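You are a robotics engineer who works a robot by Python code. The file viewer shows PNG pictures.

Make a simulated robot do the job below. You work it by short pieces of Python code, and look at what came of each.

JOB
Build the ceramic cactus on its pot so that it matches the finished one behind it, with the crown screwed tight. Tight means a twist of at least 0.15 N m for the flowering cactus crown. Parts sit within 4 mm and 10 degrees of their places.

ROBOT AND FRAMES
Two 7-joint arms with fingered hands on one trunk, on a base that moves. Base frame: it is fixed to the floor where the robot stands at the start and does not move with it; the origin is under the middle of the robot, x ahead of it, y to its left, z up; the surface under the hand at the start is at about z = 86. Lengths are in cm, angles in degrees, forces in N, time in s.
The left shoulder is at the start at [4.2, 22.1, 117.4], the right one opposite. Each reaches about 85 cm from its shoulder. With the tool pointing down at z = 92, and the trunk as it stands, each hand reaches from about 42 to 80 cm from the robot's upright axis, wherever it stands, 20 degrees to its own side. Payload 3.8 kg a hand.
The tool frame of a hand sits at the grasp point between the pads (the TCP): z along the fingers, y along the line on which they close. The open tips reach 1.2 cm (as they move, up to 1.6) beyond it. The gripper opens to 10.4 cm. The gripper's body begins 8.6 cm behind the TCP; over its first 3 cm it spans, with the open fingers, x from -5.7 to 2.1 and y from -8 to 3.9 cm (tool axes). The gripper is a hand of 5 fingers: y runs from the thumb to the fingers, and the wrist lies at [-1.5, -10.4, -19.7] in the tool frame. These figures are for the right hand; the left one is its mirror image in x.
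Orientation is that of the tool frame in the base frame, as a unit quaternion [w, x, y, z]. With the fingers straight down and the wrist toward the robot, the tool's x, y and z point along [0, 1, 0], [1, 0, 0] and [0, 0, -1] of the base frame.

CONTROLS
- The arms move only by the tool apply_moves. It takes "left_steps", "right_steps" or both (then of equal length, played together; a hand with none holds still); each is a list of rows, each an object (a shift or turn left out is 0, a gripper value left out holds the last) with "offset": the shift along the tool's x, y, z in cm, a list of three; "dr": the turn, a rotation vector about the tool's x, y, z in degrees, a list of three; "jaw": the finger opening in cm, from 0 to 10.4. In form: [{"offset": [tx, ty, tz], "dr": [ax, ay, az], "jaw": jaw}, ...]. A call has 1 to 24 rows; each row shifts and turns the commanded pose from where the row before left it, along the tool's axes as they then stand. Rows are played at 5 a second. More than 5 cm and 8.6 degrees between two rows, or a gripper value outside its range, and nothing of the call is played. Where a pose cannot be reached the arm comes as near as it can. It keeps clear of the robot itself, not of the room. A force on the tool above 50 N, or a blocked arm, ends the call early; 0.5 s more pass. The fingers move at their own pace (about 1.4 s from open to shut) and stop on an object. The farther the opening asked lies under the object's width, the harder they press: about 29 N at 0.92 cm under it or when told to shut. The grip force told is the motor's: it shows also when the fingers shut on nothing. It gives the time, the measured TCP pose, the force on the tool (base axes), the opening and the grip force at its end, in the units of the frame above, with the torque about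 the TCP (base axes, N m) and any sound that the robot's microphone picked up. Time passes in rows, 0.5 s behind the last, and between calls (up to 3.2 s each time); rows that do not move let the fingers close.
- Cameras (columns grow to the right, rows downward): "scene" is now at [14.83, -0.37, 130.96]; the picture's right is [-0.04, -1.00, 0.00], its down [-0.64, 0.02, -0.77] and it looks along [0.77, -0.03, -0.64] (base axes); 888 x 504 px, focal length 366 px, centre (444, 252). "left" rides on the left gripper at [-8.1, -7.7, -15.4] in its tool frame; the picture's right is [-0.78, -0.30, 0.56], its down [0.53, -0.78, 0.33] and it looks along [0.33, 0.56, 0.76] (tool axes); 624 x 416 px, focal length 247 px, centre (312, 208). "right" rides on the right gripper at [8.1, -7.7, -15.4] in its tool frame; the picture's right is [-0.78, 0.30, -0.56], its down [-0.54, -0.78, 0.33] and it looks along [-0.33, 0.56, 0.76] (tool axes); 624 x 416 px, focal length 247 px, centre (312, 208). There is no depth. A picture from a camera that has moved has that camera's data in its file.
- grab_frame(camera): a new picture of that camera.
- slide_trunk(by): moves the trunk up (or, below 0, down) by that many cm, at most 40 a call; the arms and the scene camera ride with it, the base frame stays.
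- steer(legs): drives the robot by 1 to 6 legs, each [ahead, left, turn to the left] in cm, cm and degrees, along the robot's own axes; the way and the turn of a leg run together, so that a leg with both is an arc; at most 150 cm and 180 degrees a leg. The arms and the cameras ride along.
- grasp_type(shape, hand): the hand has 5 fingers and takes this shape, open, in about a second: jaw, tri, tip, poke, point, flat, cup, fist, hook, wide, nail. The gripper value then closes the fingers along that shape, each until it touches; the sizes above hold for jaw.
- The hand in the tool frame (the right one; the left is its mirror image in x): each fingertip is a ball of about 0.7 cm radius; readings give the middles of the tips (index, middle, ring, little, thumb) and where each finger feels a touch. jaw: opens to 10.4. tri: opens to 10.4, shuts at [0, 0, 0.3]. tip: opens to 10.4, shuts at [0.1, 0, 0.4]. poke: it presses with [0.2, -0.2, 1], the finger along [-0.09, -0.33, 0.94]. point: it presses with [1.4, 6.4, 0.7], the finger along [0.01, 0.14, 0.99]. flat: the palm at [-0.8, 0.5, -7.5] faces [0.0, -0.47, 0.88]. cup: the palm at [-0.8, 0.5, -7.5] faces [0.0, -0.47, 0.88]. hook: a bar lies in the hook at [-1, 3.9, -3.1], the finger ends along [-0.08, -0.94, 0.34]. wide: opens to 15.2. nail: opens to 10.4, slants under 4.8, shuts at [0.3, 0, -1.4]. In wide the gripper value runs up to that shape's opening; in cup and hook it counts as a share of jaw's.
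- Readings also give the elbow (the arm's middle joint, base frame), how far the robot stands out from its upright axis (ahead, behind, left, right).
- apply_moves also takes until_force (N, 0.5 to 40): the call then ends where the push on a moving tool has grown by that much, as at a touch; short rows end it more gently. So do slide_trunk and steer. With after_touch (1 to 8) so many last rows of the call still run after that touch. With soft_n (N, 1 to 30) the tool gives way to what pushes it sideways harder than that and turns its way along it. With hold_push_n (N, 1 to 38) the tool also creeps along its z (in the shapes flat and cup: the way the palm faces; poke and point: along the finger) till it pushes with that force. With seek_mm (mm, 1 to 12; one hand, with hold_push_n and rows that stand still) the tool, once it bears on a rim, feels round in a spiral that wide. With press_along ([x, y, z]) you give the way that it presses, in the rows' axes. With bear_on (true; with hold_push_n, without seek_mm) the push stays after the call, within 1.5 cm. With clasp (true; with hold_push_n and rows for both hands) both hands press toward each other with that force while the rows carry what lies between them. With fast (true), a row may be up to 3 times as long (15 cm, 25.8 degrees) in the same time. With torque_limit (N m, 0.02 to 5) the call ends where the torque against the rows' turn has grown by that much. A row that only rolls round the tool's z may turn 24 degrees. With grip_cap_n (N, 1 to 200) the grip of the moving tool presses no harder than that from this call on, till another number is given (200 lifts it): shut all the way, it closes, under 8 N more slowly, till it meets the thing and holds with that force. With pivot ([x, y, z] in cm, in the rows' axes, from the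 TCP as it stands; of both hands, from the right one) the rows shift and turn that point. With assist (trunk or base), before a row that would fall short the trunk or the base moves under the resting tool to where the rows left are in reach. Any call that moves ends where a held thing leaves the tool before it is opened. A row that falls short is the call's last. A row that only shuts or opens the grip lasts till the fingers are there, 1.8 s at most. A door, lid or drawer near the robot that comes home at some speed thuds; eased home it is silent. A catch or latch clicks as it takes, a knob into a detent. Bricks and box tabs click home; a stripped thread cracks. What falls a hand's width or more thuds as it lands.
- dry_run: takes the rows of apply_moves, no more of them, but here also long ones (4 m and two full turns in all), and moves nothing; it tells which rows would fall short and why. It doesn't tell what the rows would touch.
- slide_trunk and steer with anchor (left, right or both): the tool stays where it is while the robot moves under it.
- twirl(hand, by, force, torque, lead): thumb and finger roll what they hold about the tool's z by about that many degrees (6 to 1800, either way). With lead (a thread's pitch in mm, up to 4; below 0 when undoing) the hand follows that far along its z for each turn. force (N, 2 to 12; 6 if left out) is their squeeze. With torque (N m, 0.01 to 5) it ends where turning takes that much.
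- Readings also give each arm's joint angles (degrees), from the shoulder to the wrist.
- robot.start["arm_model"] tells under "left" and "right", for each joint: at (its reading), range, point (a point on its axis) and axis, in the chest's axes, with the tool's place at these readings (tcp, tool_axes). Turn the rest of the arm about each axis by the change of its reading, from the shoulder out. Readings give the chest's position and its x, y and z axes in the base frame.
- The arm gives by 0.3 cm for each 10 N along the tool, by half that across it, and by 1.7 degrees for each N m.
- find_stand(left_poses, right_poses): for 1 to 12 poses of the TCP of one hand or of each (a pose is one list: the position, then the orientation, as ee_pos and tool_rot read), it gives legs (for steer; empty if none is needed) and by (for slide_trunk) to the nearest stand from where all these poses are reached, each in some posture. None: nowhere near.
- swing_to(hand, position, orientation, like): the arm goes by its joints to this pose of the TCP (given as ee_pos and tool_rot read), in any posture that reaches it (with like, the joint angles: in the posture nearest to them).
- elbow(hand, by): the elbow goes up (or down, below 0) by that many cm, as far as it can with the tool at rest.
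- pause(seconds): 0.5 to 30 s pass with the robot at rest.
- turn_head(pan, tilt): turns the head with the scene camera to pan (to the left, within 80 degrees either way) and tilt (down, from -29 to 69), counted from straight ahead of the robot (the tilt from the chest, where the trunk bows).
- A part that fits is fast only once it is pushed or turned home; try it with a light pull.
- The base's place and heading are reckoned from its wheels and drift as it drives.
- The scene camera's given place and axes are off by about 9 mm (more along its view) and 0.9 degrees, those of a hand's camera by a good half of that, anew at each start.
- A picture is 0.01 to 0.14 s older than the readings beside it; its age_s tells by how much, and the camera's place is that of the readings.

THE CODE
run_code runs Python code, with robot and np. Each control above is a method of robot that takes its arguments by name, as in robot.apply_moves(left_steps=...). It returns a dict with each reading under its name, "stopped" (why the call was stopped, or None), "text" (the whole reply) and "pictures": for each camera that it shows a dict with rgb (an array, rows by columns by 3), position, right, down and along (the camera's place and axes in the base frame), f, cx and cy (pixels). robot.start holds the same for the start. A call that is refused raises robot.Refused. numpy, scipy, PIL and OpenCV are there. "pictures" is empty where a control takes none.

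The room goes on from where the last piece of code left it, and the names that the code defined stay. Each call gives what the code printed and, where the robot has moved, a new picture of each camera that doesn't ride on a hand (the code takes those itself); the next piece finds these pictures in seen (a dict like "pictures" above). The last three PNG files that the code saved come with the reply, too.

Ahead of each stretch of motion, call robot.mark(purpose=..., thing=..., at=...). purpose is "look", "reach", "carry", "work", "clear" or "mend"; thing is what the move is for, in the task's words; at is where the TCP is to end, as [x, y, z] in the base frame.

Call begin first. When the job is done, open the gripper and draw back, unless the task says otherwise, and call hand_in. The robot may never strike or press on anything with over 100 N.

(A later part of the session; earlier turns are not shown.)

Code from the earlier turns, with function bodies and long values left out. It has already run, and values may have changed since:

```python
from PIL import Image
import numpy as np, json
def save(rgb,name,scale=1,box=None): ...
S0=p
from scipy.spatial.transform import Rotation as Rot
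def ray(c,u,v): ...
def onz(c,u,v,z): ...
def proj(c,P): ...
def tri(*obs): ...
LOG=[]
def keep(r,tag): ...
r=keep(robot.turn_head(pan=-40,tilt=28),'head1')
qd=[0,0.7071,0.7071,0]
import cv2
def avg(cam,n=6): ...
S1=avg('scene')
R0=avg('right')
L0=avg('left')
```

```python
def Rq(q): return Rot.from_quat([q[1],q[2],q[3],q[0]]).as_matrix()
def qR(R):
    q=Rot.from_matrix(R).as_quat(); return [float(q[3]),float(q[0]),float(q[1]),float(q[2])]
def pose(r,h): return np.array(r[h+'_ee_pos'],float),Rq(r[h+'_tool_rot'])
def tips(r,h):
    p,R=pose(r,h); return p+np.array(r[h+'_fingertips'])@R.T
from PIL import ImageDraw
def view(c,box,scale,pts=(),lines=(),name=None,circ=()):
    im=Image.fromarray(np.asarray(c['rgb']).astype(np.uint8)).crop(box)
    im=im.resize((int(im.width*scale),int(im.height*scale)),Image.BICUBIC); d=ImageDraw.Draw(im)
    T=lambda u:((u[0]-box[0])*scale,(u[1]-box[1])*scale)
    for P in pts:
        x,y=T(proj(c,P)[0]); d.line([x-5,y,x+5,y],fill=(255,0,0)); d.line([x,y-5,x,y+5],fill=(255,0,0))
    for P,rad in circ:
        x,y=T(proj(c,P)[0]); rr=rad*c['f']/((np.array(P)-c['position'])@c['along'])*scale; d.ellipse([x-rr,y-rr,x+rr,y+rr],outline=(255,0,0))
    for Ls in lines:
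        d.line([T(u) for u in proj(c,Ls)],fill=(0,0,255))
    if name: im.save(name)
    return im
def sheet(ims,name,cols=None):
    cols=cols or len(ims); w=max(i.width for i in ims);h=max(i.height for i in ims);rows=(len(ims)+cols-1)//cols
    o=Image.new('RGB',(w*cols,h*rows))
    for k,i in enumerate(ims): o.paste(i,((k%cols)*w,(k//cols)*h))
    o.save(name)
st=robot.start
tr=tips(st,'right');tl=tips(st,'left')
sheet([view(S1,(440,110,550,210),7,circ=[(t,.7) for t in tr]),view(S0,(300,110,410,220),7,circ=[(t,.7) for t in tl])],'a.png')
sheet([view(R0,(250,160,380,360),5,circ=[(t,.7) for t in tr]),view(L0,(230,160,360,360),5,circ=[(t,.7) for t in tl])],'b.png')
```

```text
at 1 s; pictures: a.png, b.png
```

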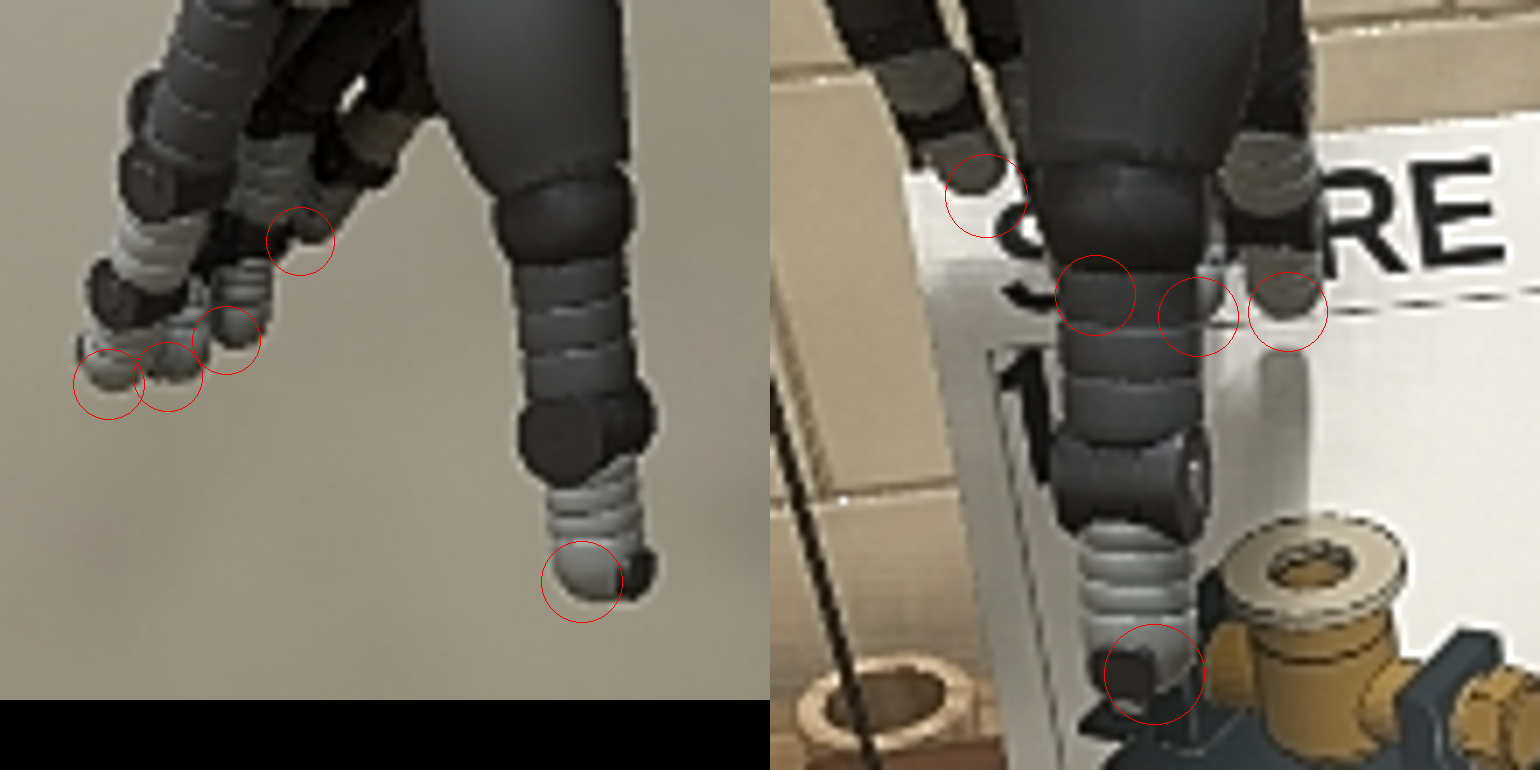

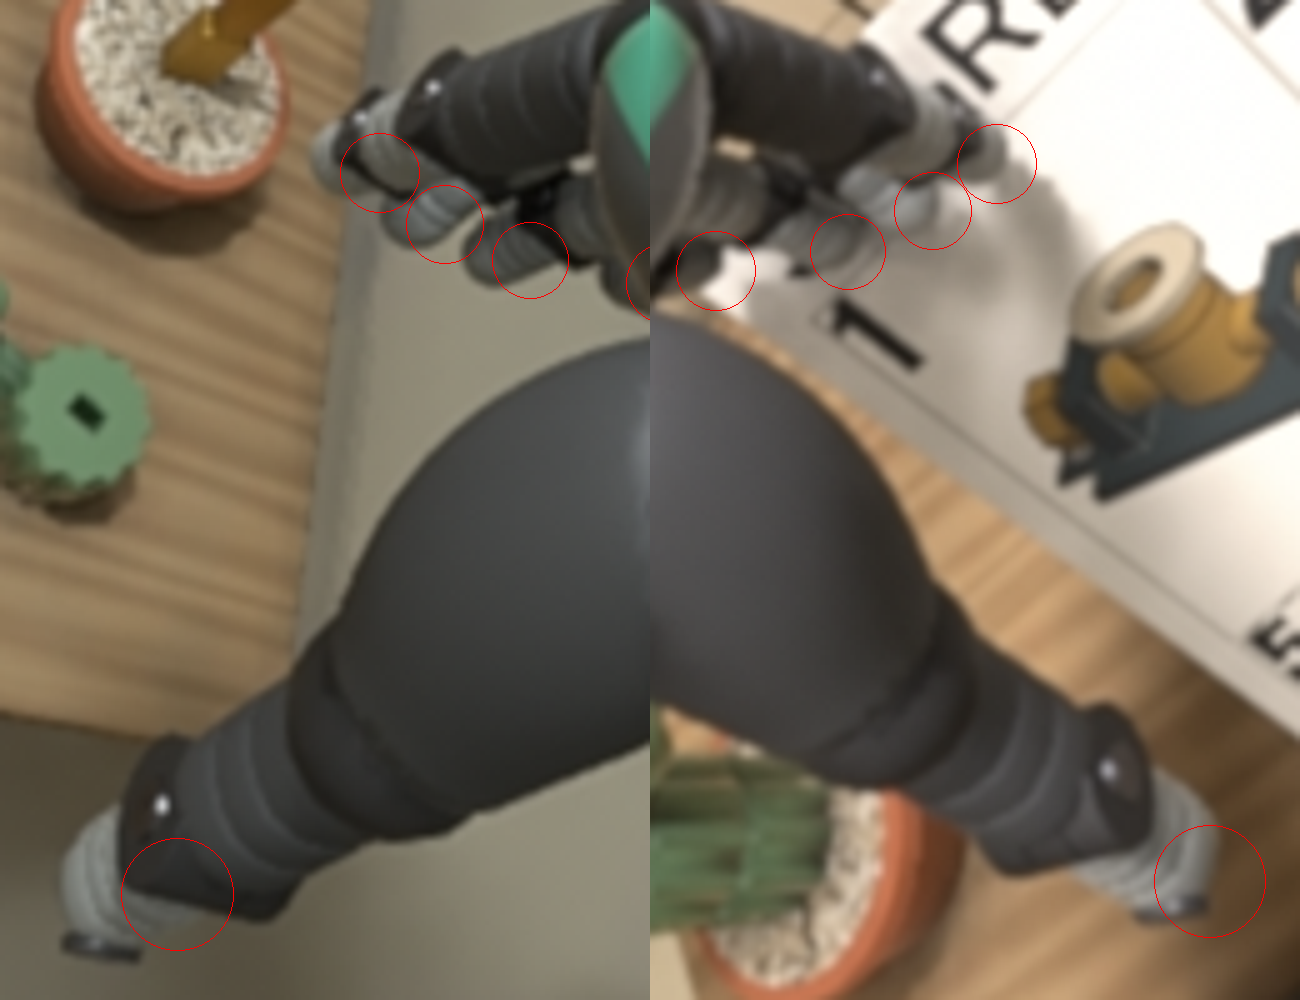

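```python
from scipy.optimize import least_squares
from scipy import ndimage as ndi
V={'S0':S0,'S1':S1,'R0':R0,'L0':L0}
for v in V.values(): v['stand']=0
CAL={c:np.zeros(6) for c in ('scene','left','right')}   # rotvec(deg), shift(cm) in camera axes
ST={0:np.zeros(3)}  # per stand: dx,dy,dtheta(deg) about (30,-20)
def Cmat(c):
    M=np.stack([c['right'],c['down'],c['along']],1).astype(float); U,_,Vt=np.linalg.svd(M); return U@Vt
def standT(s):
    Rz=Rot.from_euler('z',s[2],degrees=True).as_matrix(); o=np.array([60,-40,0.]); return Rz,o-Rz@o+np.array([s[0],s[1],0])
def cor(c,cal=None,stn=None,world=True):
    cal=CAL if cal is None else cal; stn=ST if stn is None else stn
    M=Cmat(c); d=cal[c['cam']]; pos=np.array(c['position'])+M@d[3:6]; M2=M@Rot.from_rotvec(np.radians(d[:3])).as_matrix()
    if world:
        Rz,t=standT(stn[c['stand']]); pos=Rz@pos+t; M2=Rz@M2
    q=dict(c); q.update(position=pos,right=M2[:,0],down=M2[:,1],along=M2[:,2]); return q
TR=[]  # tracks: (dict view->uv, sigma)
KN=[]  # known: (view, P, uv, sigma)
KN+=[('S1',tr[0],(440+112/7,110+358/7),1.5),('S1',tr[1],(440+172/7,110+352/7),1.5),('S1',tr[2],(440+240/7,110+318/7),1.5),('S1',tr[4],(440+595/7,110+560/7),1.5)]
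KN+=[('S0',tl[0],(300+(1283-770)/7,110+282/7),1.5),('S0',tl[3],(300+(968-770)/7,110+162/7),1.5),('S0',tl[4],(300+(1142-770)/7,110+655/7),1.5)]
KN+=[('R0',tr[0],(250+348/5,160+157/5),1.5),('R0',tr[1],(250+415/5,160+212/5),1.5),('R0',tr[2],(250+498/5,160+251/5),1.5),('R0',tr[4],(250+115/5,160+882/5),1.5)]
KN+=[('L0',tl[0],(230+(970-650)/5,160+150/5),1.5),('L0',tl[4],(230+(1165-650)/5,160+862/5),1.5)]
MAN={'tip':{'S0':(620+488/6,140+110/6),'R0':(220+524/5,55+422/5),'S1':(355+326/8,170+90/8)},
 'smallhole':{'S0':(620+664/6,140+896/6),'R0':(220+237/5,55+937/5),'S1':(355+769/8,170+854/8)},
 'smallball':{'S0':(620+448/6,140+845/6),'R0':(220+128/5,55+825/5),'S1':(355+555/8,170+872/8)},
 'signtr':{'S0':(1246/2,212/2),'R0':(547/2,40/2),'S1':(624/2,298/2)},
 'signbr':{'S0':(1257/2,610/2),'R0':(381/2,404/2),'S1':(769/2,642/2)},
 'basehole':{'S0':(956/2,734/2),'L0':(1105/2,650/2),'S1':(200+410/10,425+367/10)},
 'signbl':{'S0':(722/2,726/2),'L0':(812/2,681/2)},
}
def BA(tracks,known,extra=None,verbose=True,fixstand=(0,)):
    cams=list(CAL); sts=[s for s in ST if s not in fixstand]
    names=list(V)
    def unpack(x):
        cal={c:x[6*i:6*i+6] for i,c in enumerate(cams)}; stn=dict(ST)
        for i,s in enumerate(sts): stn[s]=x[18+3*i:21+3*i]
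        return cal,stn
    oi=[];ov=[];ouv=[];osig=[]
    for i,(t,s) in enumerate(tracks):
        for n,uv in t.items(): oi.append(i);ov.append(names.index(n));ouv.append(uv);osig.append(s)
    oi=np.array(oi);ov=np.array(ov);ouv=np.array(ouv,float);osig=np.array(osig)
    def res(x,full=False):
        cal,stn=unpack(x); C=[cor(V[n],cal,stn) for n in names]
        O=np.array([c['position'] for c in C])[ov]; M=np.array([np.stack([c['right'],c['down'],c['along']],1) for c in C])[ov]
        f=np.array([c['f'] for c in C])[ov]; cc=np.array([[c['cx'],c['cy']] for c in C])[ov]
        d=np.einsum('nij,nj->ni',M,np.c_[(ouv-cc)/f[:,None],np.ones(len(f))]); d/=np.linalg.norm(d,axis=1)[:,None]
        Pm=np.eye(3)-d[:,:,None]*d[:,None,:]; w=np.ones(len(f))
        for it in range(2):
            A=np.zeros((len(tracks),3,3));b=np.zeros((len(tracks),3))
            np.add.at(A,oi,Pm*w[:,None,None]);np.add.at(b,oi,np.einsum('nij,nj->ni',Pm,O)*w[:,None])
            P=np.linalg.solve(A+1e-12*np.eye(3),b[:,:,None])[:,:,0]
            w=(f/np.linalg.norm(P[oi]-O,axis=1))**2
        q=np.einsum('nji,nj->ni',M,P[oi]-O); e=cc+f[:,None]*q[:,:2]/q[:,2:]-ouv
        out=[(e/osig[:,None]).ravel()]
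        ek=[(proj(cor(V[n],cal,stn,False),Pk)[0]-uv)/s for n,Pk,uv,s in known]
        out+=ek
        for c in cams:
            k=1 if c=='scene' else .6
            out.append(cal[c]/np.array([.55,.55,.55,.5,.5,.8])/k)
        for s in sts: out.append(stn[s]/np.array([1,1,1.]))
        if extra: out.append(extra(P,dict(zip(names,C))))
        if full: return P,e,ek
        return np.concatenate(out)
    x0=np.concatenate([CAL[c] for c in cams]+[ST[s] for s in sts])
    s=least_squares(res,x0,loss='soft_l1',f_scale=1.5)
    cal,stn=unpack(s.x); CAL.update(cal); ST.update(stn)
    P,e,ek=res(s.x,True)
    if verbose:
        sd=np.sqrt(np.diag(np.linalg.inv(s.jac.T@s.jac)))
        for i,c in enumerate(cams): print(c,CAL[c],'sd',sd[6*i:6*i+6])
        print('stands',{k:v for k,v in ST.items()})
        print('rms by view',{n:(int((ov==i).sum()),round(float(np.sqrt(np.mean(e[ov==i]**2))),2)) for i,n in enumerate(names) if (ov==i).any()})
        print('known',np.array(ek).ravel())
    return P,e
P,e=BA([(t,.7) for t in MAN.values()],KN)
for k,p in zip(MAN,P): print(k,p)
```

```text
scene [-0.19 -0.27 -0.06  0.15  0.1   0.88] sd [0.23 0.2  0.08 0.17 0.21 0.09]
left [-0.05  0.38 -0.39  0.39  0.13 -0.22] sd [0.31 0.35 0.34 0.14 0.14 0.2 ]
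right [-0.16  0.14 -0.65  0.57  0.17  0.1 ] sd [0.26 0.32 0.35 0.13 0.13 0.15]
stands {0: array([0., 0., 0.])}
rms by view {'S0': (7, 0.3), 'S1': (6, 0.27), 'R0': (5, 0.36), 'L0': (2, 0.19)}
known [ 0.39  0.2   0.44  0.05 -0.38 -0.28  0.34 -0.05 -0.    0.15  0.64  0.26 -0.08 -0.44 -0.35  0.41 -0.44  0.14 -0.07 -0.16  0.77 -0.3  -0.28  0.76
 -0.03 -0.06]
tip [ 67.17 -42.43 104.69]
smallhole [ 53.11 -45.58  90.  ]
smallball [ 54.11 -40.03  91.14]
signtr [ 67.77 -27.71 112.72]
signbr [ 53.7  -31.19  86.28]
basehole [40.94 -5.65 89.98]
signbl [44.33  9.89 86.36]
at 1 s; pictures: none, as the robot has not moved
```

```python
PM=dict(zip(MAN,P))
def ortho(c,o,a,b,w,h,res):
    # plane origin o, axes a (cols), b (rows), size in cm, res px/cm
    xs=(np.arange(int(w*res))+.5)/res; ys=(np.arange(int(h*res))+.5)/res
    X,Y=np.meshgrid(xs,ys); Pp=o+X[...,None]*a+Y[...,None]*b
    uv=proj(c,Pp.reshape(-1,3)).reshape(len(ys),len(xs),2).astype(np.float32)
    dep=(Pp-c['position'])@c['along']
    im=cv2.remap(np.asarray(c['rgb']).astype(np.uint8),uv[...,0]-.5,uv[...,1]-.5,cv2.INTER_CUBIC)
    H,W=im.shape[:2]; hh,ww=np.asarray(c['rgb']).shape[:2]
    ok=(uv[...,0]>2)&(uv[...,0]<ww-2)&(uv[...,1]>2)&(uv[...,1]<hh-2)&(dep>1)
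    im[~ok]=0
    return im,ok
def top(c,ctr,z,size,res,grid=True):
    # top view: up = +x, left = +y
    im,ok=ortho(c,np.array([ctr[0]+size/2,ctr[1]+size/2,z]),np.array([0,-1.,0]),np.array([-1.,0,0]),size,size,res)
    im=Image.fromarray(im)
    if grid:
        d=ImageDraw.Draw(im); m=size*res/2; d.line([m-6,m,m+6,m],fill=(255,0,0)); d.line([m,m-6,m,m+6],fill=(255,0,0))
    return im
def plane_tracks(names,o,a,b,w,h,res=6,half=10,srch=8,thr=.9,step=14,mask=None,blur=1.0):
    C={n:cor(V[n]) for n in names}; I={}
    for n in names:
        im,ok=ortho(C[n],o,a,b,w,h,res); g=cv2.GaussianBlur(cv2.cvtColor(im,cv2.COLOR_RGB2GRAY).astype(np.float32),(0,0),blur); I[n]=(g,ok)
    out=[];used=np.zeros(I[names[0]][0].shape,np.uint8)
    for k,ref in enumerate(names[:-1]):
        g,ok=I[ref]; m=(ndi.binary_erosion(ok,iterations=half+srch+1)&(used==0)).astype(np.uint8)
        if mask is not None: m&=mask
        pts=cv2.goodFeaturesToTrack(g,200,.03,step,mask=m,blockSize=9)
        if pts is None: continue
        for x,y in pts[:,0].astype(int):
            T=g[y-half:y+half+1,x-half:x+half+1]; P3=lambda x,y:o+(x+.5)/res*a+(y+.5)/res*b
            t={ref:tuple(proj(C[ref],P3(x,y))[0])}
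            for n in names[k+1:]:
                g2,ok2=I[n]; e=half+srch
                if not ok2[y-e:y+e+1,x-e:x+e+1].all(): continue
                M=cv2.matchTemplate(g2[y-e:y+e+1,x-e:x+e+1],T,cv2.TM_CCOEFF_NORMED); j,i=np.unravel_index(M.argmax(),M.shape)
                if M[j,i]<thr or min(i,j)==0 or max(i,j)==2*srch: continue
                Hs=np.array([[M[j,i+1]-2*M[j,i]+M[j,i-1],(M[j+1,i+1]-M[j+1,i-1]-M[j-1,i+1]+M[j-1,i-1])/4],[0,M[j+1,i]-2*M[j,i]+M[j-1,i]]]);Hs[1,0]=Hs[0,1]
                ev=np.linalg.eigvalsh(-Hs)
                if ev[0]<0.15*ev[1]: continue
                dd=-np.linalg.solve(Hs,[(M[j,i+1]-M[j,i-1])/2,(M[j+1,i]-M[j-1,i])/2])
                t[n]=tuple(proj(C[n],P3(x+i-srch+dd[0],y+j-srch+dd[1]))[0])
            if len(t)>1: out.append(t); cv2.circle(used,(int(x),int(y)),step,1,-1)
    return out
sa=PM['signbr']-PM['signbl']; sw=np.linalg.norm(sa); sa/=sw
sb=PM['signbr']-PM['signtr']; sb-=sa*(sb@sa); sh=np.linalg.norm(sb); sb/=sh
so=PM['signbl']-sb*sh; print(sw,sh,so,sa,sb)
SG=plane_tracks(['S0','S1','L0','R0'],so,sa,sb,sw,sh,res=8,half=12,step=20)
print(len(SG))
P,e=BA([(t,.7) for t in MAN.values()]+[(t,.4) for t in SG],KN)
for k,p in zip(MAN,P): print(k,p)
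PM=dict(zip(MAN,P))
sheet([top(cor(V[n]),PM['basehole'],PM['basehole'][2],8,60) for n in ('S0','S1','L0')]+[top(cor(V[n]),PM['smallhole'],PM['smallhole'][2],16,30) for n in ('S0','S1','R0')],'a.png',3)
sheet([top(cor(V[n]),PM['tip'],91.5,12,40) for n in ('S0','S1','R0')],'b.png',3)
```

```text
42.13935888193911 30.151457267924766 [ 58.46  13.06 112.8 ] [ 0.22 -0.97 -0.  ] [-0.47 -0.11 -0.88]
60
scene [ 0.04 -0.2  -0.08  0.11  0.32  0.9 ] sd [0.08 0.08 0.03 0.05 0.08 0.05]
left [ 0.01  0.41 -0.48  0.32  0.11 -0.38] sd [0.22 0.2  0.13 0.09 0.1  0.1 ]
right [-0.24  0.2  -0.49  0.57  0.13  0.07] sd [0.22 0.22 0.11 0.11 0.12 0.11]
stands {0: array([0., 0., 0.])}
rms by view {'S0': (62, 0.16), 'S1': (60, 0.1), 'R0': (29, 0.19), 'L0': (43, 0.19)}
known [ 0.27  0.14  0.31  0.01 -0.51 -0.29  0.21 -0.3  -0.06 -0.09  0.62 -0.02 -0.13 -1.04 -0.59  0.48 -0.68  0.17 -0.31 -0.17  0.86 -0.29  0.22  1.11
  0.27 -0.51]
tip [ 67.16 -42.49 104.74]
smallhole [ 53.09 -45.6   90.06]
smallball [ 54.1  -40.06  91.17]
signtr [ 67.83 -27.77 112.73]
signbr [ 53.72 -31.23  86.3 ]
basehole [40.91 -5.7  89.96]
signbl [44.31  9.84 86.39]
at 1 s; pictures: a.png, b.png
```

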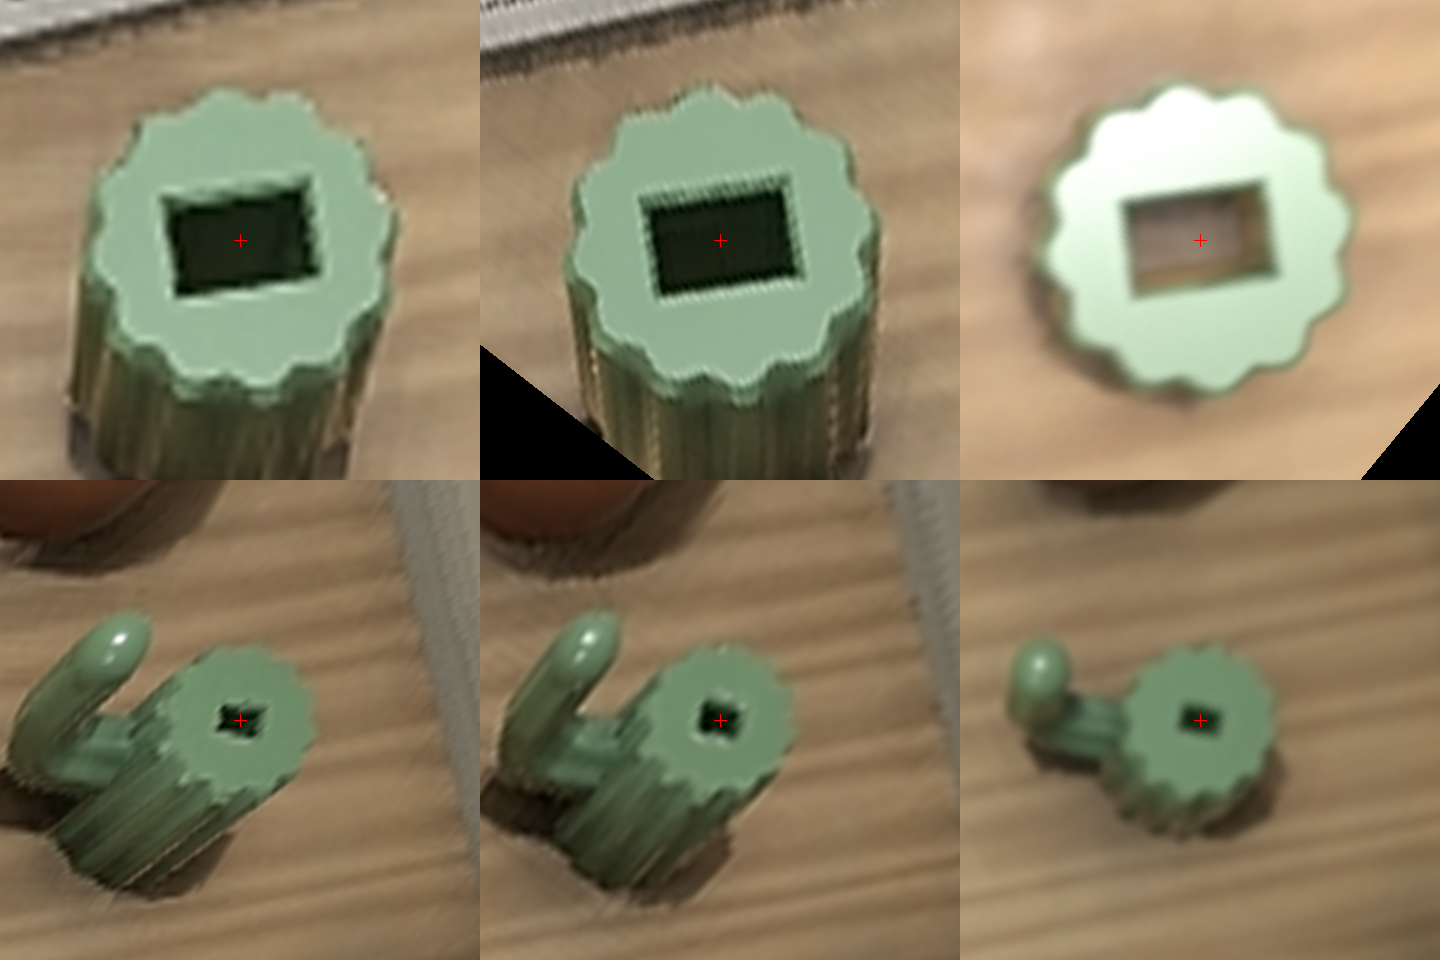

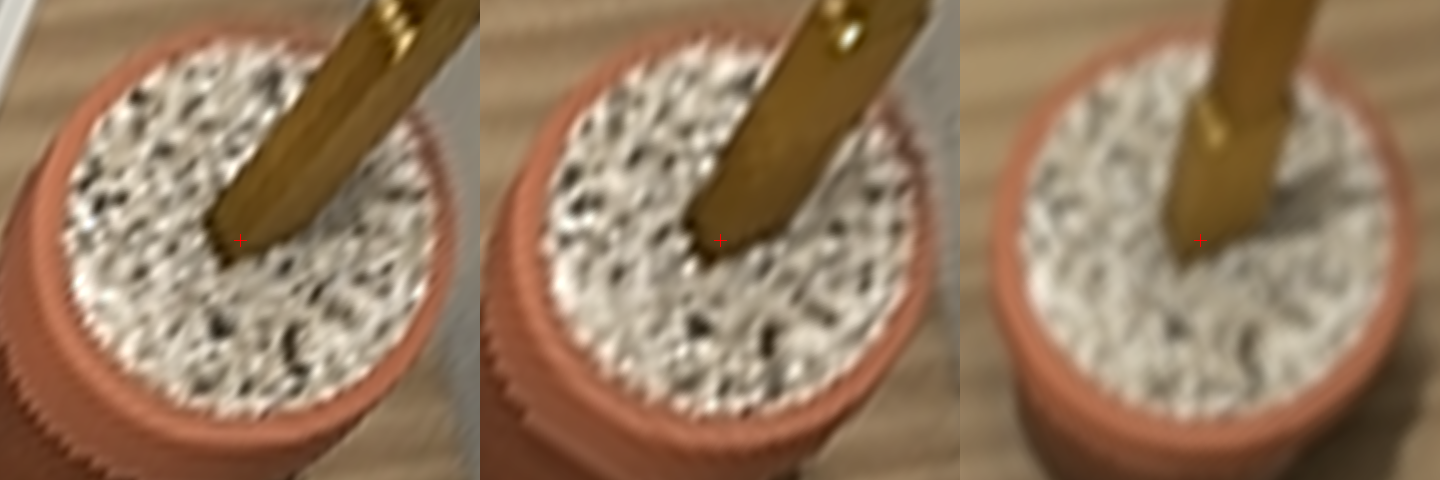

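```python
C={n:cor(V[n]) for n in V}
big=tri((C['S0'],90+195/6,165+412/6),(C['L0'],150+115/5,280+375/5)); print('model big ball',big)
sm=tri((C['S0'],90+762/6,165+272/6),(C['L0'],150+317/5,280+130/5)); print('model small ball',sm)
d=big[0]-sm[0]; print('heading of big arm',np.degrees(np.arctan2(d[1],d[0])),np.linalg.norm(d[:2]))
mc=onz(C['S0'],90+720/6,165+750/6,91.9); print(mc)
print('flower',onz(C['S0'],90+362/6,165+125/6,109.5),onz(C['S0'],90+362/6,165+125/6,108.5))
sheet([top(C['S0'],mc,91.9,12,50),top(C['L0'],mc,91.9,12,50),top(C['S1'],PM['tip'],91.9,12,50)],'a.png')
fp=onz(C['R0'],220+315/5,55+145/5,90);print('far',fp)
sheet([top(C['R0'],fp,90,24,30),view(C['R0'],(260,68,305,122),14)],'b.png')
sheet([view(C['S0'],(110,360,195,435),10)],'c.png')
```

```text
model big ball (array([ 52.68,  37.98, 102.93]), [0.16, 0.16])
model small ball (array([ 55.5 ,  27.16, 104.18]), [0.04, 0.04])
heading of big arm 104.59475396150923 11.18539077693491
[53.43 31.99 91.9 ]
flower [ 52.43  31.04 109.5 ] [ 54.23  32.57 108.5 ]
far [ 90.89 -32.03  90.  ]
at 1 s; pictures: a.png, b.png, c.png
```

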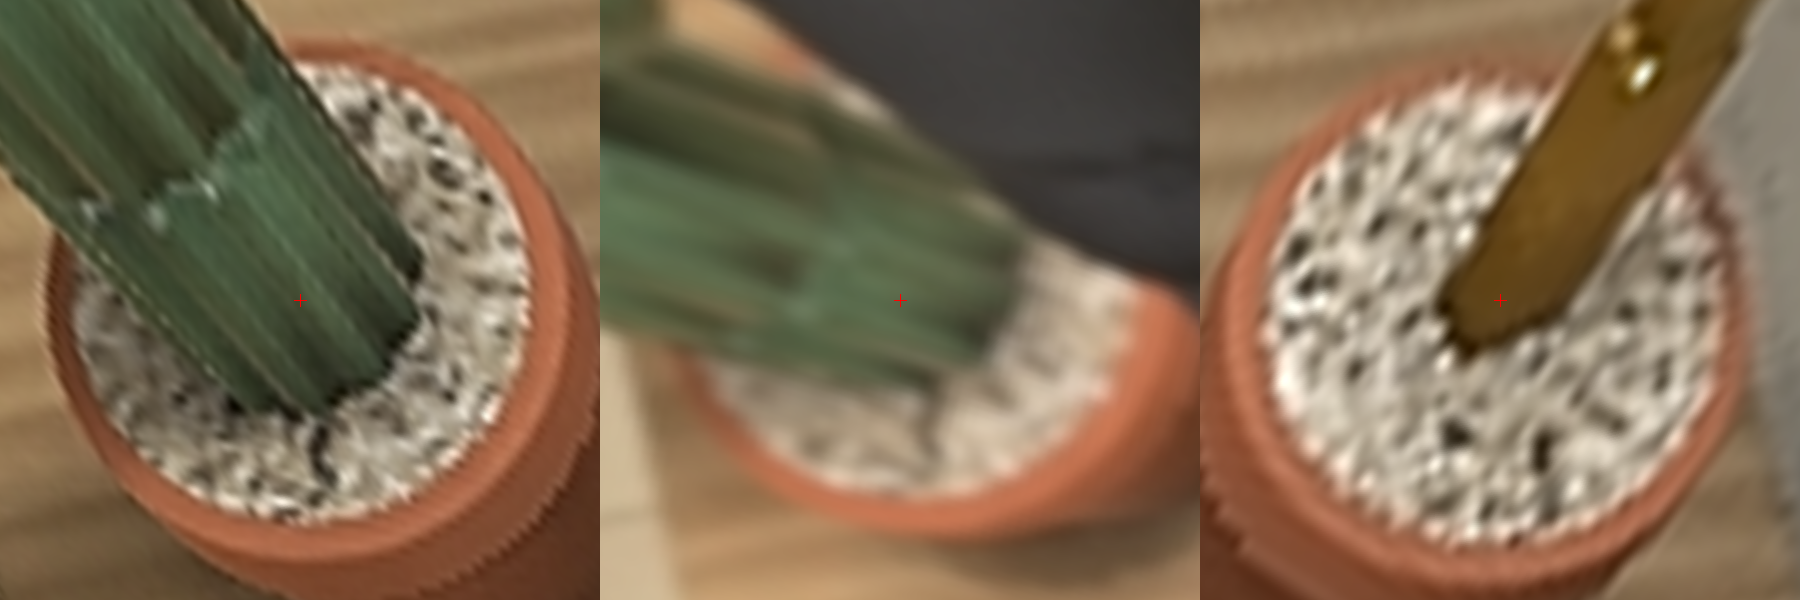

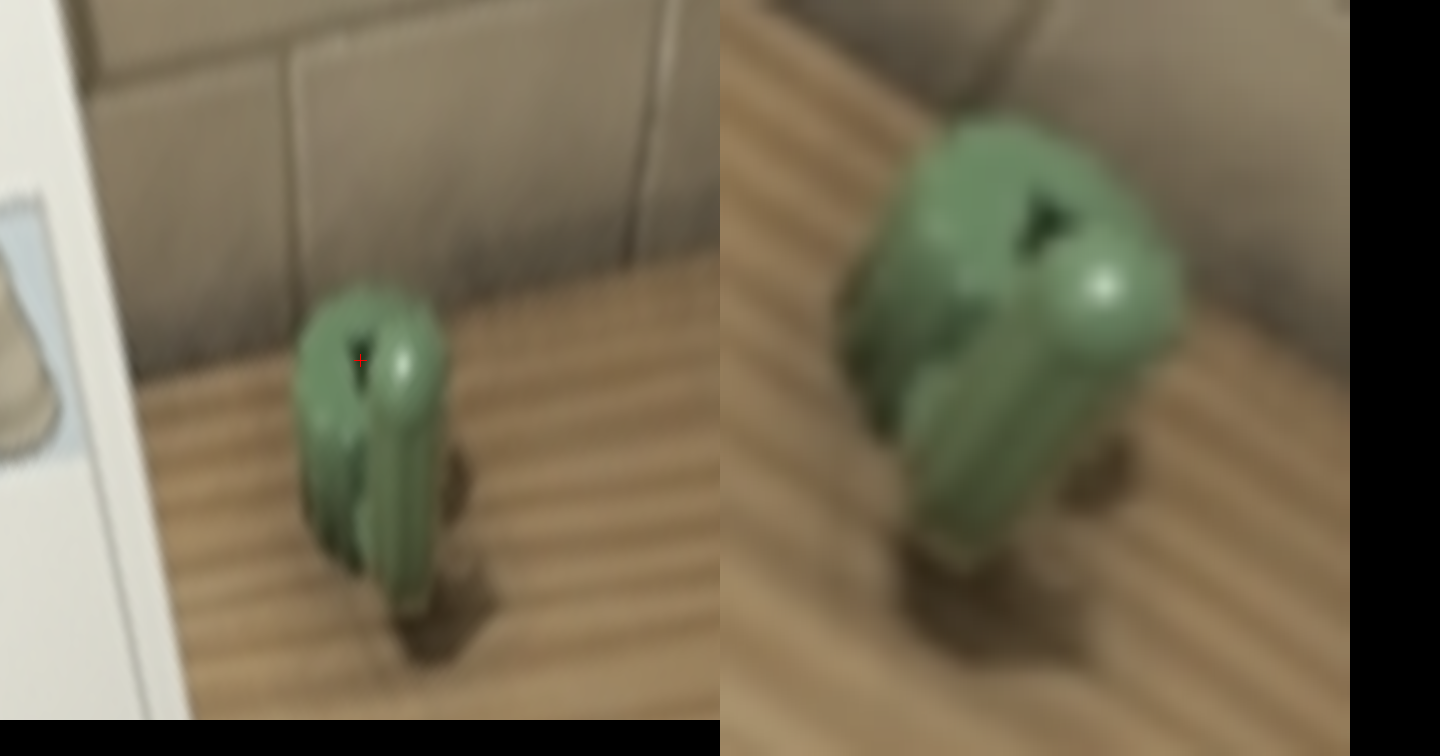

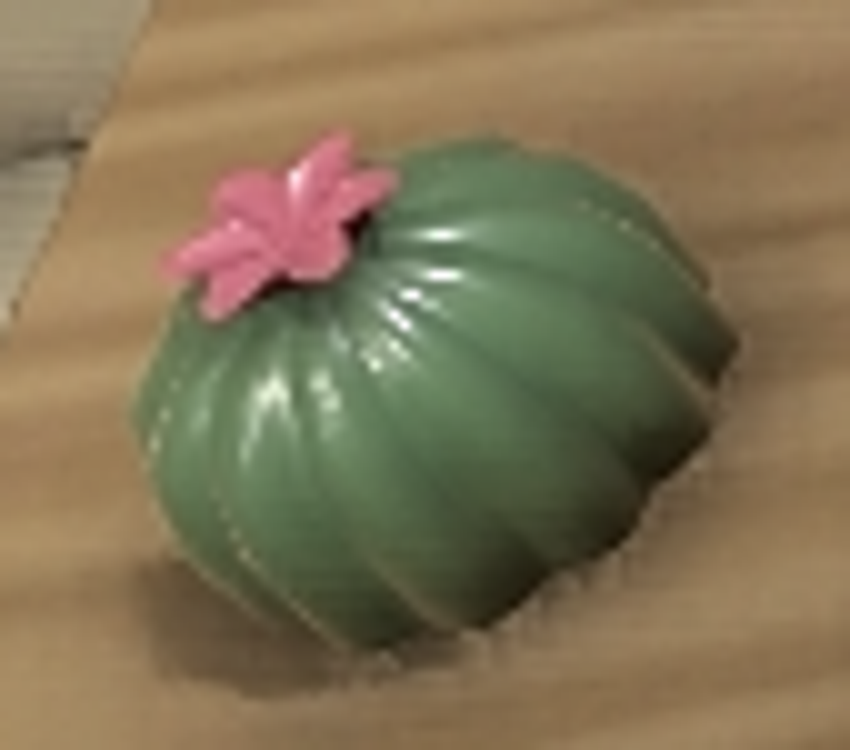

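```python
def rows_between(p0,R0_,wps,jaw0=None,maxs=4.8,maxa=8.4):
    rows=[];p=np.array(p0,float);R=R0_.copy();j=jaw0
    for w in wps:
        p1,R1=np.array(w[0],float),w[1]; j1=w[2] if len(w)>2 else None
        rv=Rot.from_matrix(R.T@R1).as_rotvec(); n=max(1,int(np.ceil(np.linalg.norm(p1-p)/maxs)),int(np.ceil(np.degrees(np.linalg.norm(rv))/maxa)))
        if len(w)>3: n=max(n,w[3])
        dp=(p1-p)/n
        for i in range(n):
            row={'offset':[float(a) for a in R.T@dp],'dr':[float(a) for a in np.degrees(rv/n)]}
            if j1 is not None: row['jaw']=float(j1 if j is None else j+(j1-j)*(i+1)/n)
            rows.append(row); R=R@Rot.from_rotvec(rv/n).as_matrix()
        p=p1; j=j1 if j1 is not None else j
    return rows
RD=np.array([[0,1,0],[1,0,0],[0,0,-1.]]).T
def Rz(a): return Rot.from_euler('z',a,degrees=True).as_matrix()
def hd(a): return np.array([np.cos(np.radians(a)),np.sin(np.radians(a)),0])
def lean(h,a): return Rot.from_rotvec(np.cross([0,0,1],hd(h))*np.radians(a)).as_matrix()  # wrist leans toward heading h
def Rt(psi,h=0,a=0): return lean(h,a)@Rz(psi)@RD
cur=LOG[-1][1]
p,R=pose(cur,'right')
d=robot.dry_run(right_steps=rows_between(p,R,[([41,-20,105],Rt(5)),([40.9,-5.7,88.5],Rt(8))]))
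print(d)
print('back wall',[onz(C['R0'],u/2,v/2,86.2) for u,v in ((512,128),(585,178),(660,230))])
print('right wall',[onz(C['R0'],u/2,v/2,86.2) for u,v in ((650,300),(628,480),(616,600))],onz(C['S1'],690/2,404/2,86.2),onz(C['S1'],1046/2,572/2,86.2))
print('front',onz(C['S0'],1680/2,680/2,86.2),onz(C['S0'],1000/2,868/2,86.2),onz(C['S0'],600/2,985/2,86.2))
print('rail',tri((C['S1'],1115/2,343/2),(C['R0'],808/2,662/2)), onz(C['S1'],1770/2,530/2,112.5),onz(C['R0'],815/2,830/2,112.5))
print('wall corner',tri((C['S1'],690/2,404/2),(C['R0'],660/2,230/2)))
print('leg',onz(C['S1'],925/2,975/2,0))
```

```text
{'stopped': None, 'text': 'every row is in reach\nright fingertips at the last pose, as now bent (base frame): [[46.6, -4.4, 88.1], [46.9, -6.0, 88.0], [47.1, -7.7, 88.4], [47.1, -9.2, 90.3], [35.1, -6.6, 88.2]]', 'every row is in reach': '', 'right fingertips at the last pose, as now bent (base frame)': [[46.6, -4.4, 88.1], [46.9, -6.0, 88.0], [47.1, -7.7, 88.4], [47.1, -9.2, 90.3], [35.1, -6.6, 88.2]], 'pictures': {}}
back wall [array([ 94.94, -23.9 ,  86.2 ]), array([ 97.2 , -34.62,  86.2 ]), array([ 99.8 , -47.55,  86.2 ])]
right wall [array([ 86.38, -50.41,  86.2 ]), array([ 60.92, -56.33,  86.2 ]), array([ 48.61, -59.52,  86.2 ])] [ 99.36 -47.04  86.2 ] [ 46.15 -59.43  86.2 ]
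front [ 46.15 -59.4   86.2 ] [34.34 -7.81 86.2 ] [29.03 14.02 86.2 ]
rail (array([ 42.75, -55.9 , 112.4 ]), [0.02, 0.02]) [  7.   -64.46 112.5 ] [ 36.16 -57.2  112.5 ]
wall corner (array([101.11, -47.84,  85.29]), [0.01, 0.01])
leg [ 49.09 -56.96   0.  ]
at 1 s; pictures: scene
```

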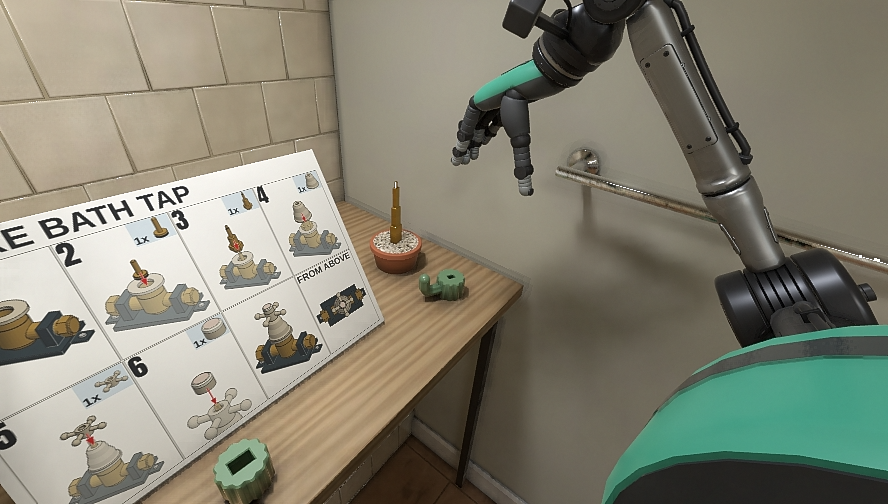

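```python
robot.mark(purpose='look',thing='bottom cactus segment and the gap to the table edge',at=[43.2,-41.0,114.9])
r=keep(robot.turn_head(pan=5,tilt=62),'head2'); cur=r
S2=avg('scene');S2['stand']=0;V['S2']=S2
print({a:b for a,b in S2.items() if a!='rgb'})
save(S2['rgb'],'s2.png',2)
```

```text
{'position': array([ 11.42,   0.61, 127.  ]), 'right': array([ 0.09, -1.  , -0.01]), 'down': array([-0.93, -0.08, -0.37]), 'along': array([ 0.37,  0.04, -0.93]), 'f': 366.1, 'cx': 444.0, 'cy': 252.0, 'age_s': 0.095, 'cam': 'scene', 'stand': 0}
at 3 s; pictures: scene, s2.png
```

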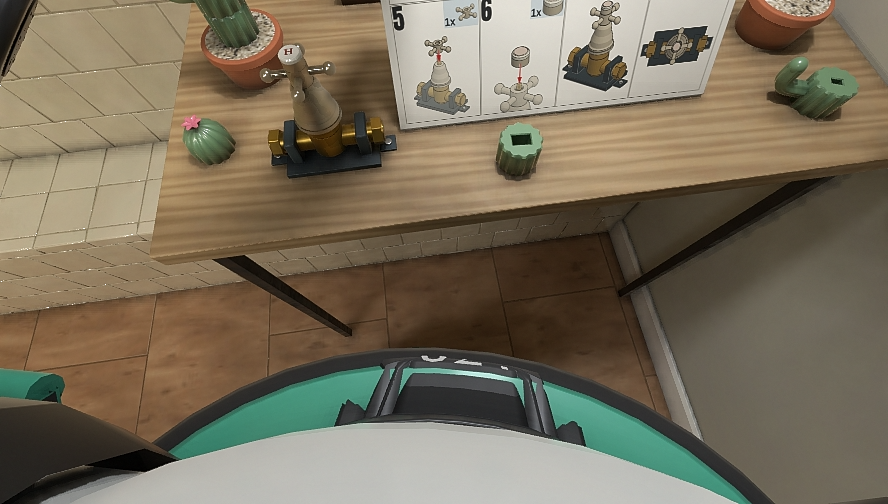

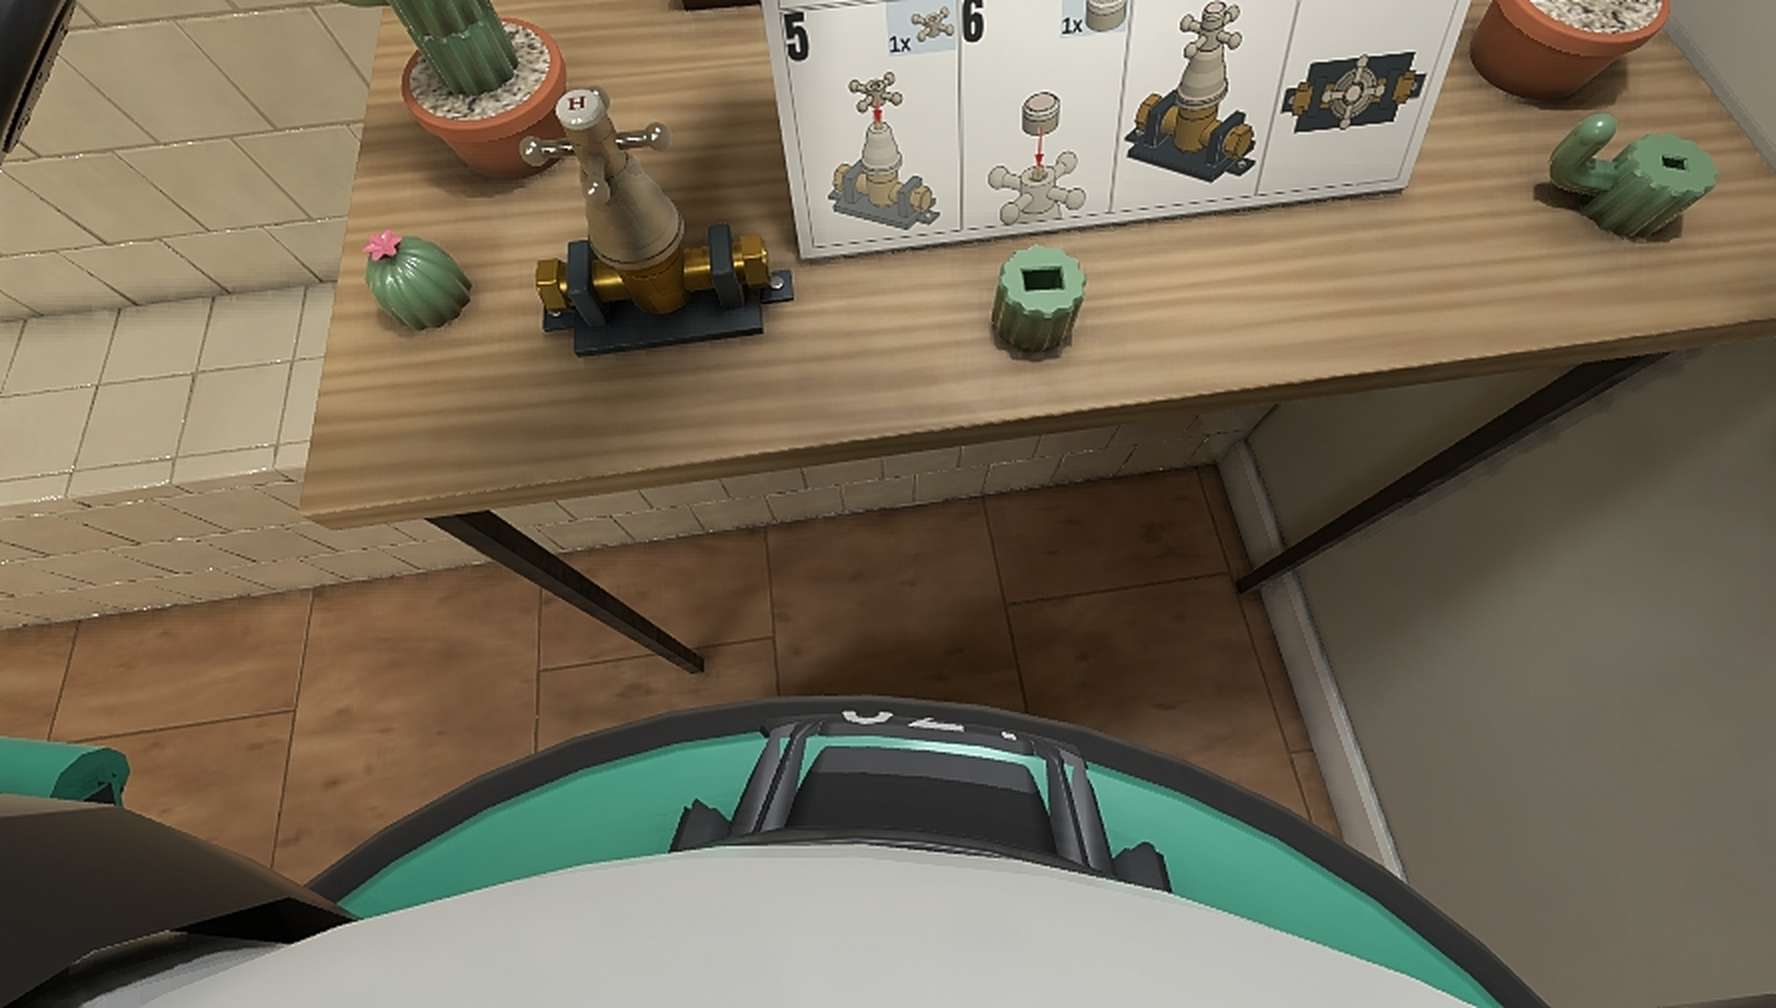

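```python
SG+=plane_tracks(['S2','S0','L0','R0'],so,sa,sb,sw,sh,res=8,half=12,step=20)
MAN['basehole']['S2']=(1043/2,277.5/2); MAN['smallhole']['S2']=(1674/2,162/2); MAN['signbl']['S2']=(801/2,259/2); MAN['signbr']['S2']=(1407/2,190/2)
MAN['flower']={'S0':(110+280/10,360+232/10),'S2':(382/2,245/2)}
P,e=BA([(t,.7) for t in MAN.values()]+[(t,.4) for t in SG],KN); PM=dict(zip(MAN,P))
for k,p in PM.items(): print(k,p)
C={n:cor(V[n]) for n in V}
TU=hd(13);TV=hd(103)
def uv(P): P=np.array(P,float); return np.stack([P@TU,P@TV,P[...,2]],-1)
def xy(u,v,z): return u*TU+v*TV+np.array([0,0,z])
print('ledge foot',uv(onz(C['S2'],500,248,0)),'legs',uv(onz(C['S2'],350,335,0)),uv(onz(C['S2'],621,295,0)),'skirting',uv(onz(C['S2'],680,435,0)),'left corner',uv(onz(C['S2'],150,256,86.2)))
print('chest front',onz(C['S2'],430,347,86),[onz(C['S2'],a,b,86) for a,b in ((600,382),(700,438),(760,504))])
AM=robot.start['arm_model']
def fk(h,q):
    m=AM[h]; R=np.eye(3);t=np.zeros(3);pts=[];axs=[]
    for i in range(7):
        pt=np.array(m['point'][i]);ax=np.array(m['axis'][i]);ax=ax/np.linalg.norm(ax)
        pts.append(R@pt+t);axs.append(R@ax)
        a=np.radians(q[i]-m['at'][i]);K=np.array([[0,-ax[2],ax[1]],[ax[2],0,-ax[0]],[-ax[1],ax[0],0]]);Ri=np.eye(3)+np.sin(a)*K+(1-np.cos(a))*K@K
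        t=t+R@(pt-Ri@pt);R=R@Ri
    return R@np.array(m['tcp'])+t,R@np.array(m['tool_axes']).T,np.array(pts),np.array(axs)
def chest(r): return np.array(r['chest position'],float),np.array(r['chest axes'],float).T
def fkw(h,q,ch):
    p,R,pts,axs=fk(h,q); c,M=ch; return c+M@p,M@R,c+pts@M.T,axs@M.T
def ik(h,p,R,q0,ch,it=30,qref=None,k=0):
    q=np.array(q0,float);lim=np.array(AM[h]['range'])
    for i in range(it):
        p1,R1,pts,axs=fkw(h,q,ch); e=np.r_[p-p1,20*Rot.from_matrix(R@R1.T).as_rotvec()]
        J=np.r_[np.cross(axs,p1-pts).T,20*axs.T]; Ji=J.T@np.linalg.inv(J@J.T+1.0*np.eye(6))
        dq=np.degrees(Ji@e)
        if qref is not None and i<it//2: dq+=k*(np.eye(7)-np.linalg.pinv(J)@J)@(qref-q)
        dq*=min(1,15/max(1e-9,abs(dq).max())); q=np.clip(q+dq,lim[:,0]+1,lim[:,1]-1)
        if np.linalg.norm(e)<.01 and qref is None: break
    p1,R1,pts,axs=fkw(h,q,ch)
    return q,float(np.linalg.norm(np.r_[p-p1,20*Rot.from_matrix(R@R1.T).as_rotvec()]))
print(fkw('right',cur['right_joint angles'],chest(cur))[:3])
sheet([top(C['S2'],PM['basehole'],PM['basehole'][2],8,60),top(C['S2'],PM['flower'],86.3,12,40),top(C['S0'],PM['flower'],86.3,12,40)],'a.png')
```

```text
scene [ 0.1  -0.25 -0.06  0.16  0.43  0.95] sd [0.05 0.05 0.02 0.04 0.06 0.04]
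left [ 0.03  0.32 -0.52  0.4   0.14 -0.33] sd [0.18 0.17 0.11 0.07 0.08 0.09]
right [-0.21  0.22 -0.51  0.56  0.15  0.16] sd [0.19 0.2  0.09 0.1  0.11 0.1 ]
stands {0: array([0., 0., 0.])}
rms by view {'S0': (114, 0.13), 'S1': (60, 0.11), 'R0': (52, 0.17), 'L0': (80, 0.15), 'S2': (24, 0.26)}
known [ 0.23 -0.19  0.27 -0.3  -0.55 -0.6   0.19 -0.72 -0.19 -0.46  0.46 -0.41 -0.36 -1.56 -0.5   0.33 -0.57  0.06 -0.16 -0.26  0.79  0.02 -0.14  0.96
 -0.32 -0.42]
tip [ 67.22 -42.53 104.65]
smallhole [ 53.19 -45.65  89.92]
smallball [ 54.17 -40.11  91.04]
signtr [ 67.86 -27.79 112.65]
signbr [ 53.71 -31.3   86.2 ]
basehole [40.94 -5.72 89.91]
signbl [44.35  9.87 86.2 ]
flower [38.93 33.67 91.57]
ledge foot [ 59.7 -28.    0. ] legs [35.43 28.65  0.  ] [ 36.15 -66.57  -0.  ] skirting [ -8.97 -70.6    0.  ] left corner [31.33 30.63 86.2 ]
chest front [16.19  2.94 86.  ] [array([ 14.25, -14.77,  86.  ]), array([  9.95, -24.03,  86.  ]), array([  4.95, -28.55,  86.  ])]
(array([ 43.15, -41.06, 114.81]), array([[-0.,  1., -0.],
       [ 1.,  0., -0.],
       [-0., -0., -1.]]), array([[  4.22, -15.22, 117.41],
       [  4.22, -22.12, 117.42],
       [  5.73, -30.32, 114.73],
       [ 11.46, -49.7 , 110.46],
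       [ 19.19, -49.2 , 118.14],
       [ 32.74, -42.56, 134.55],
       [ 36.05, -42.56, 130.15]]))
at 3 s; pictures: a.png
```

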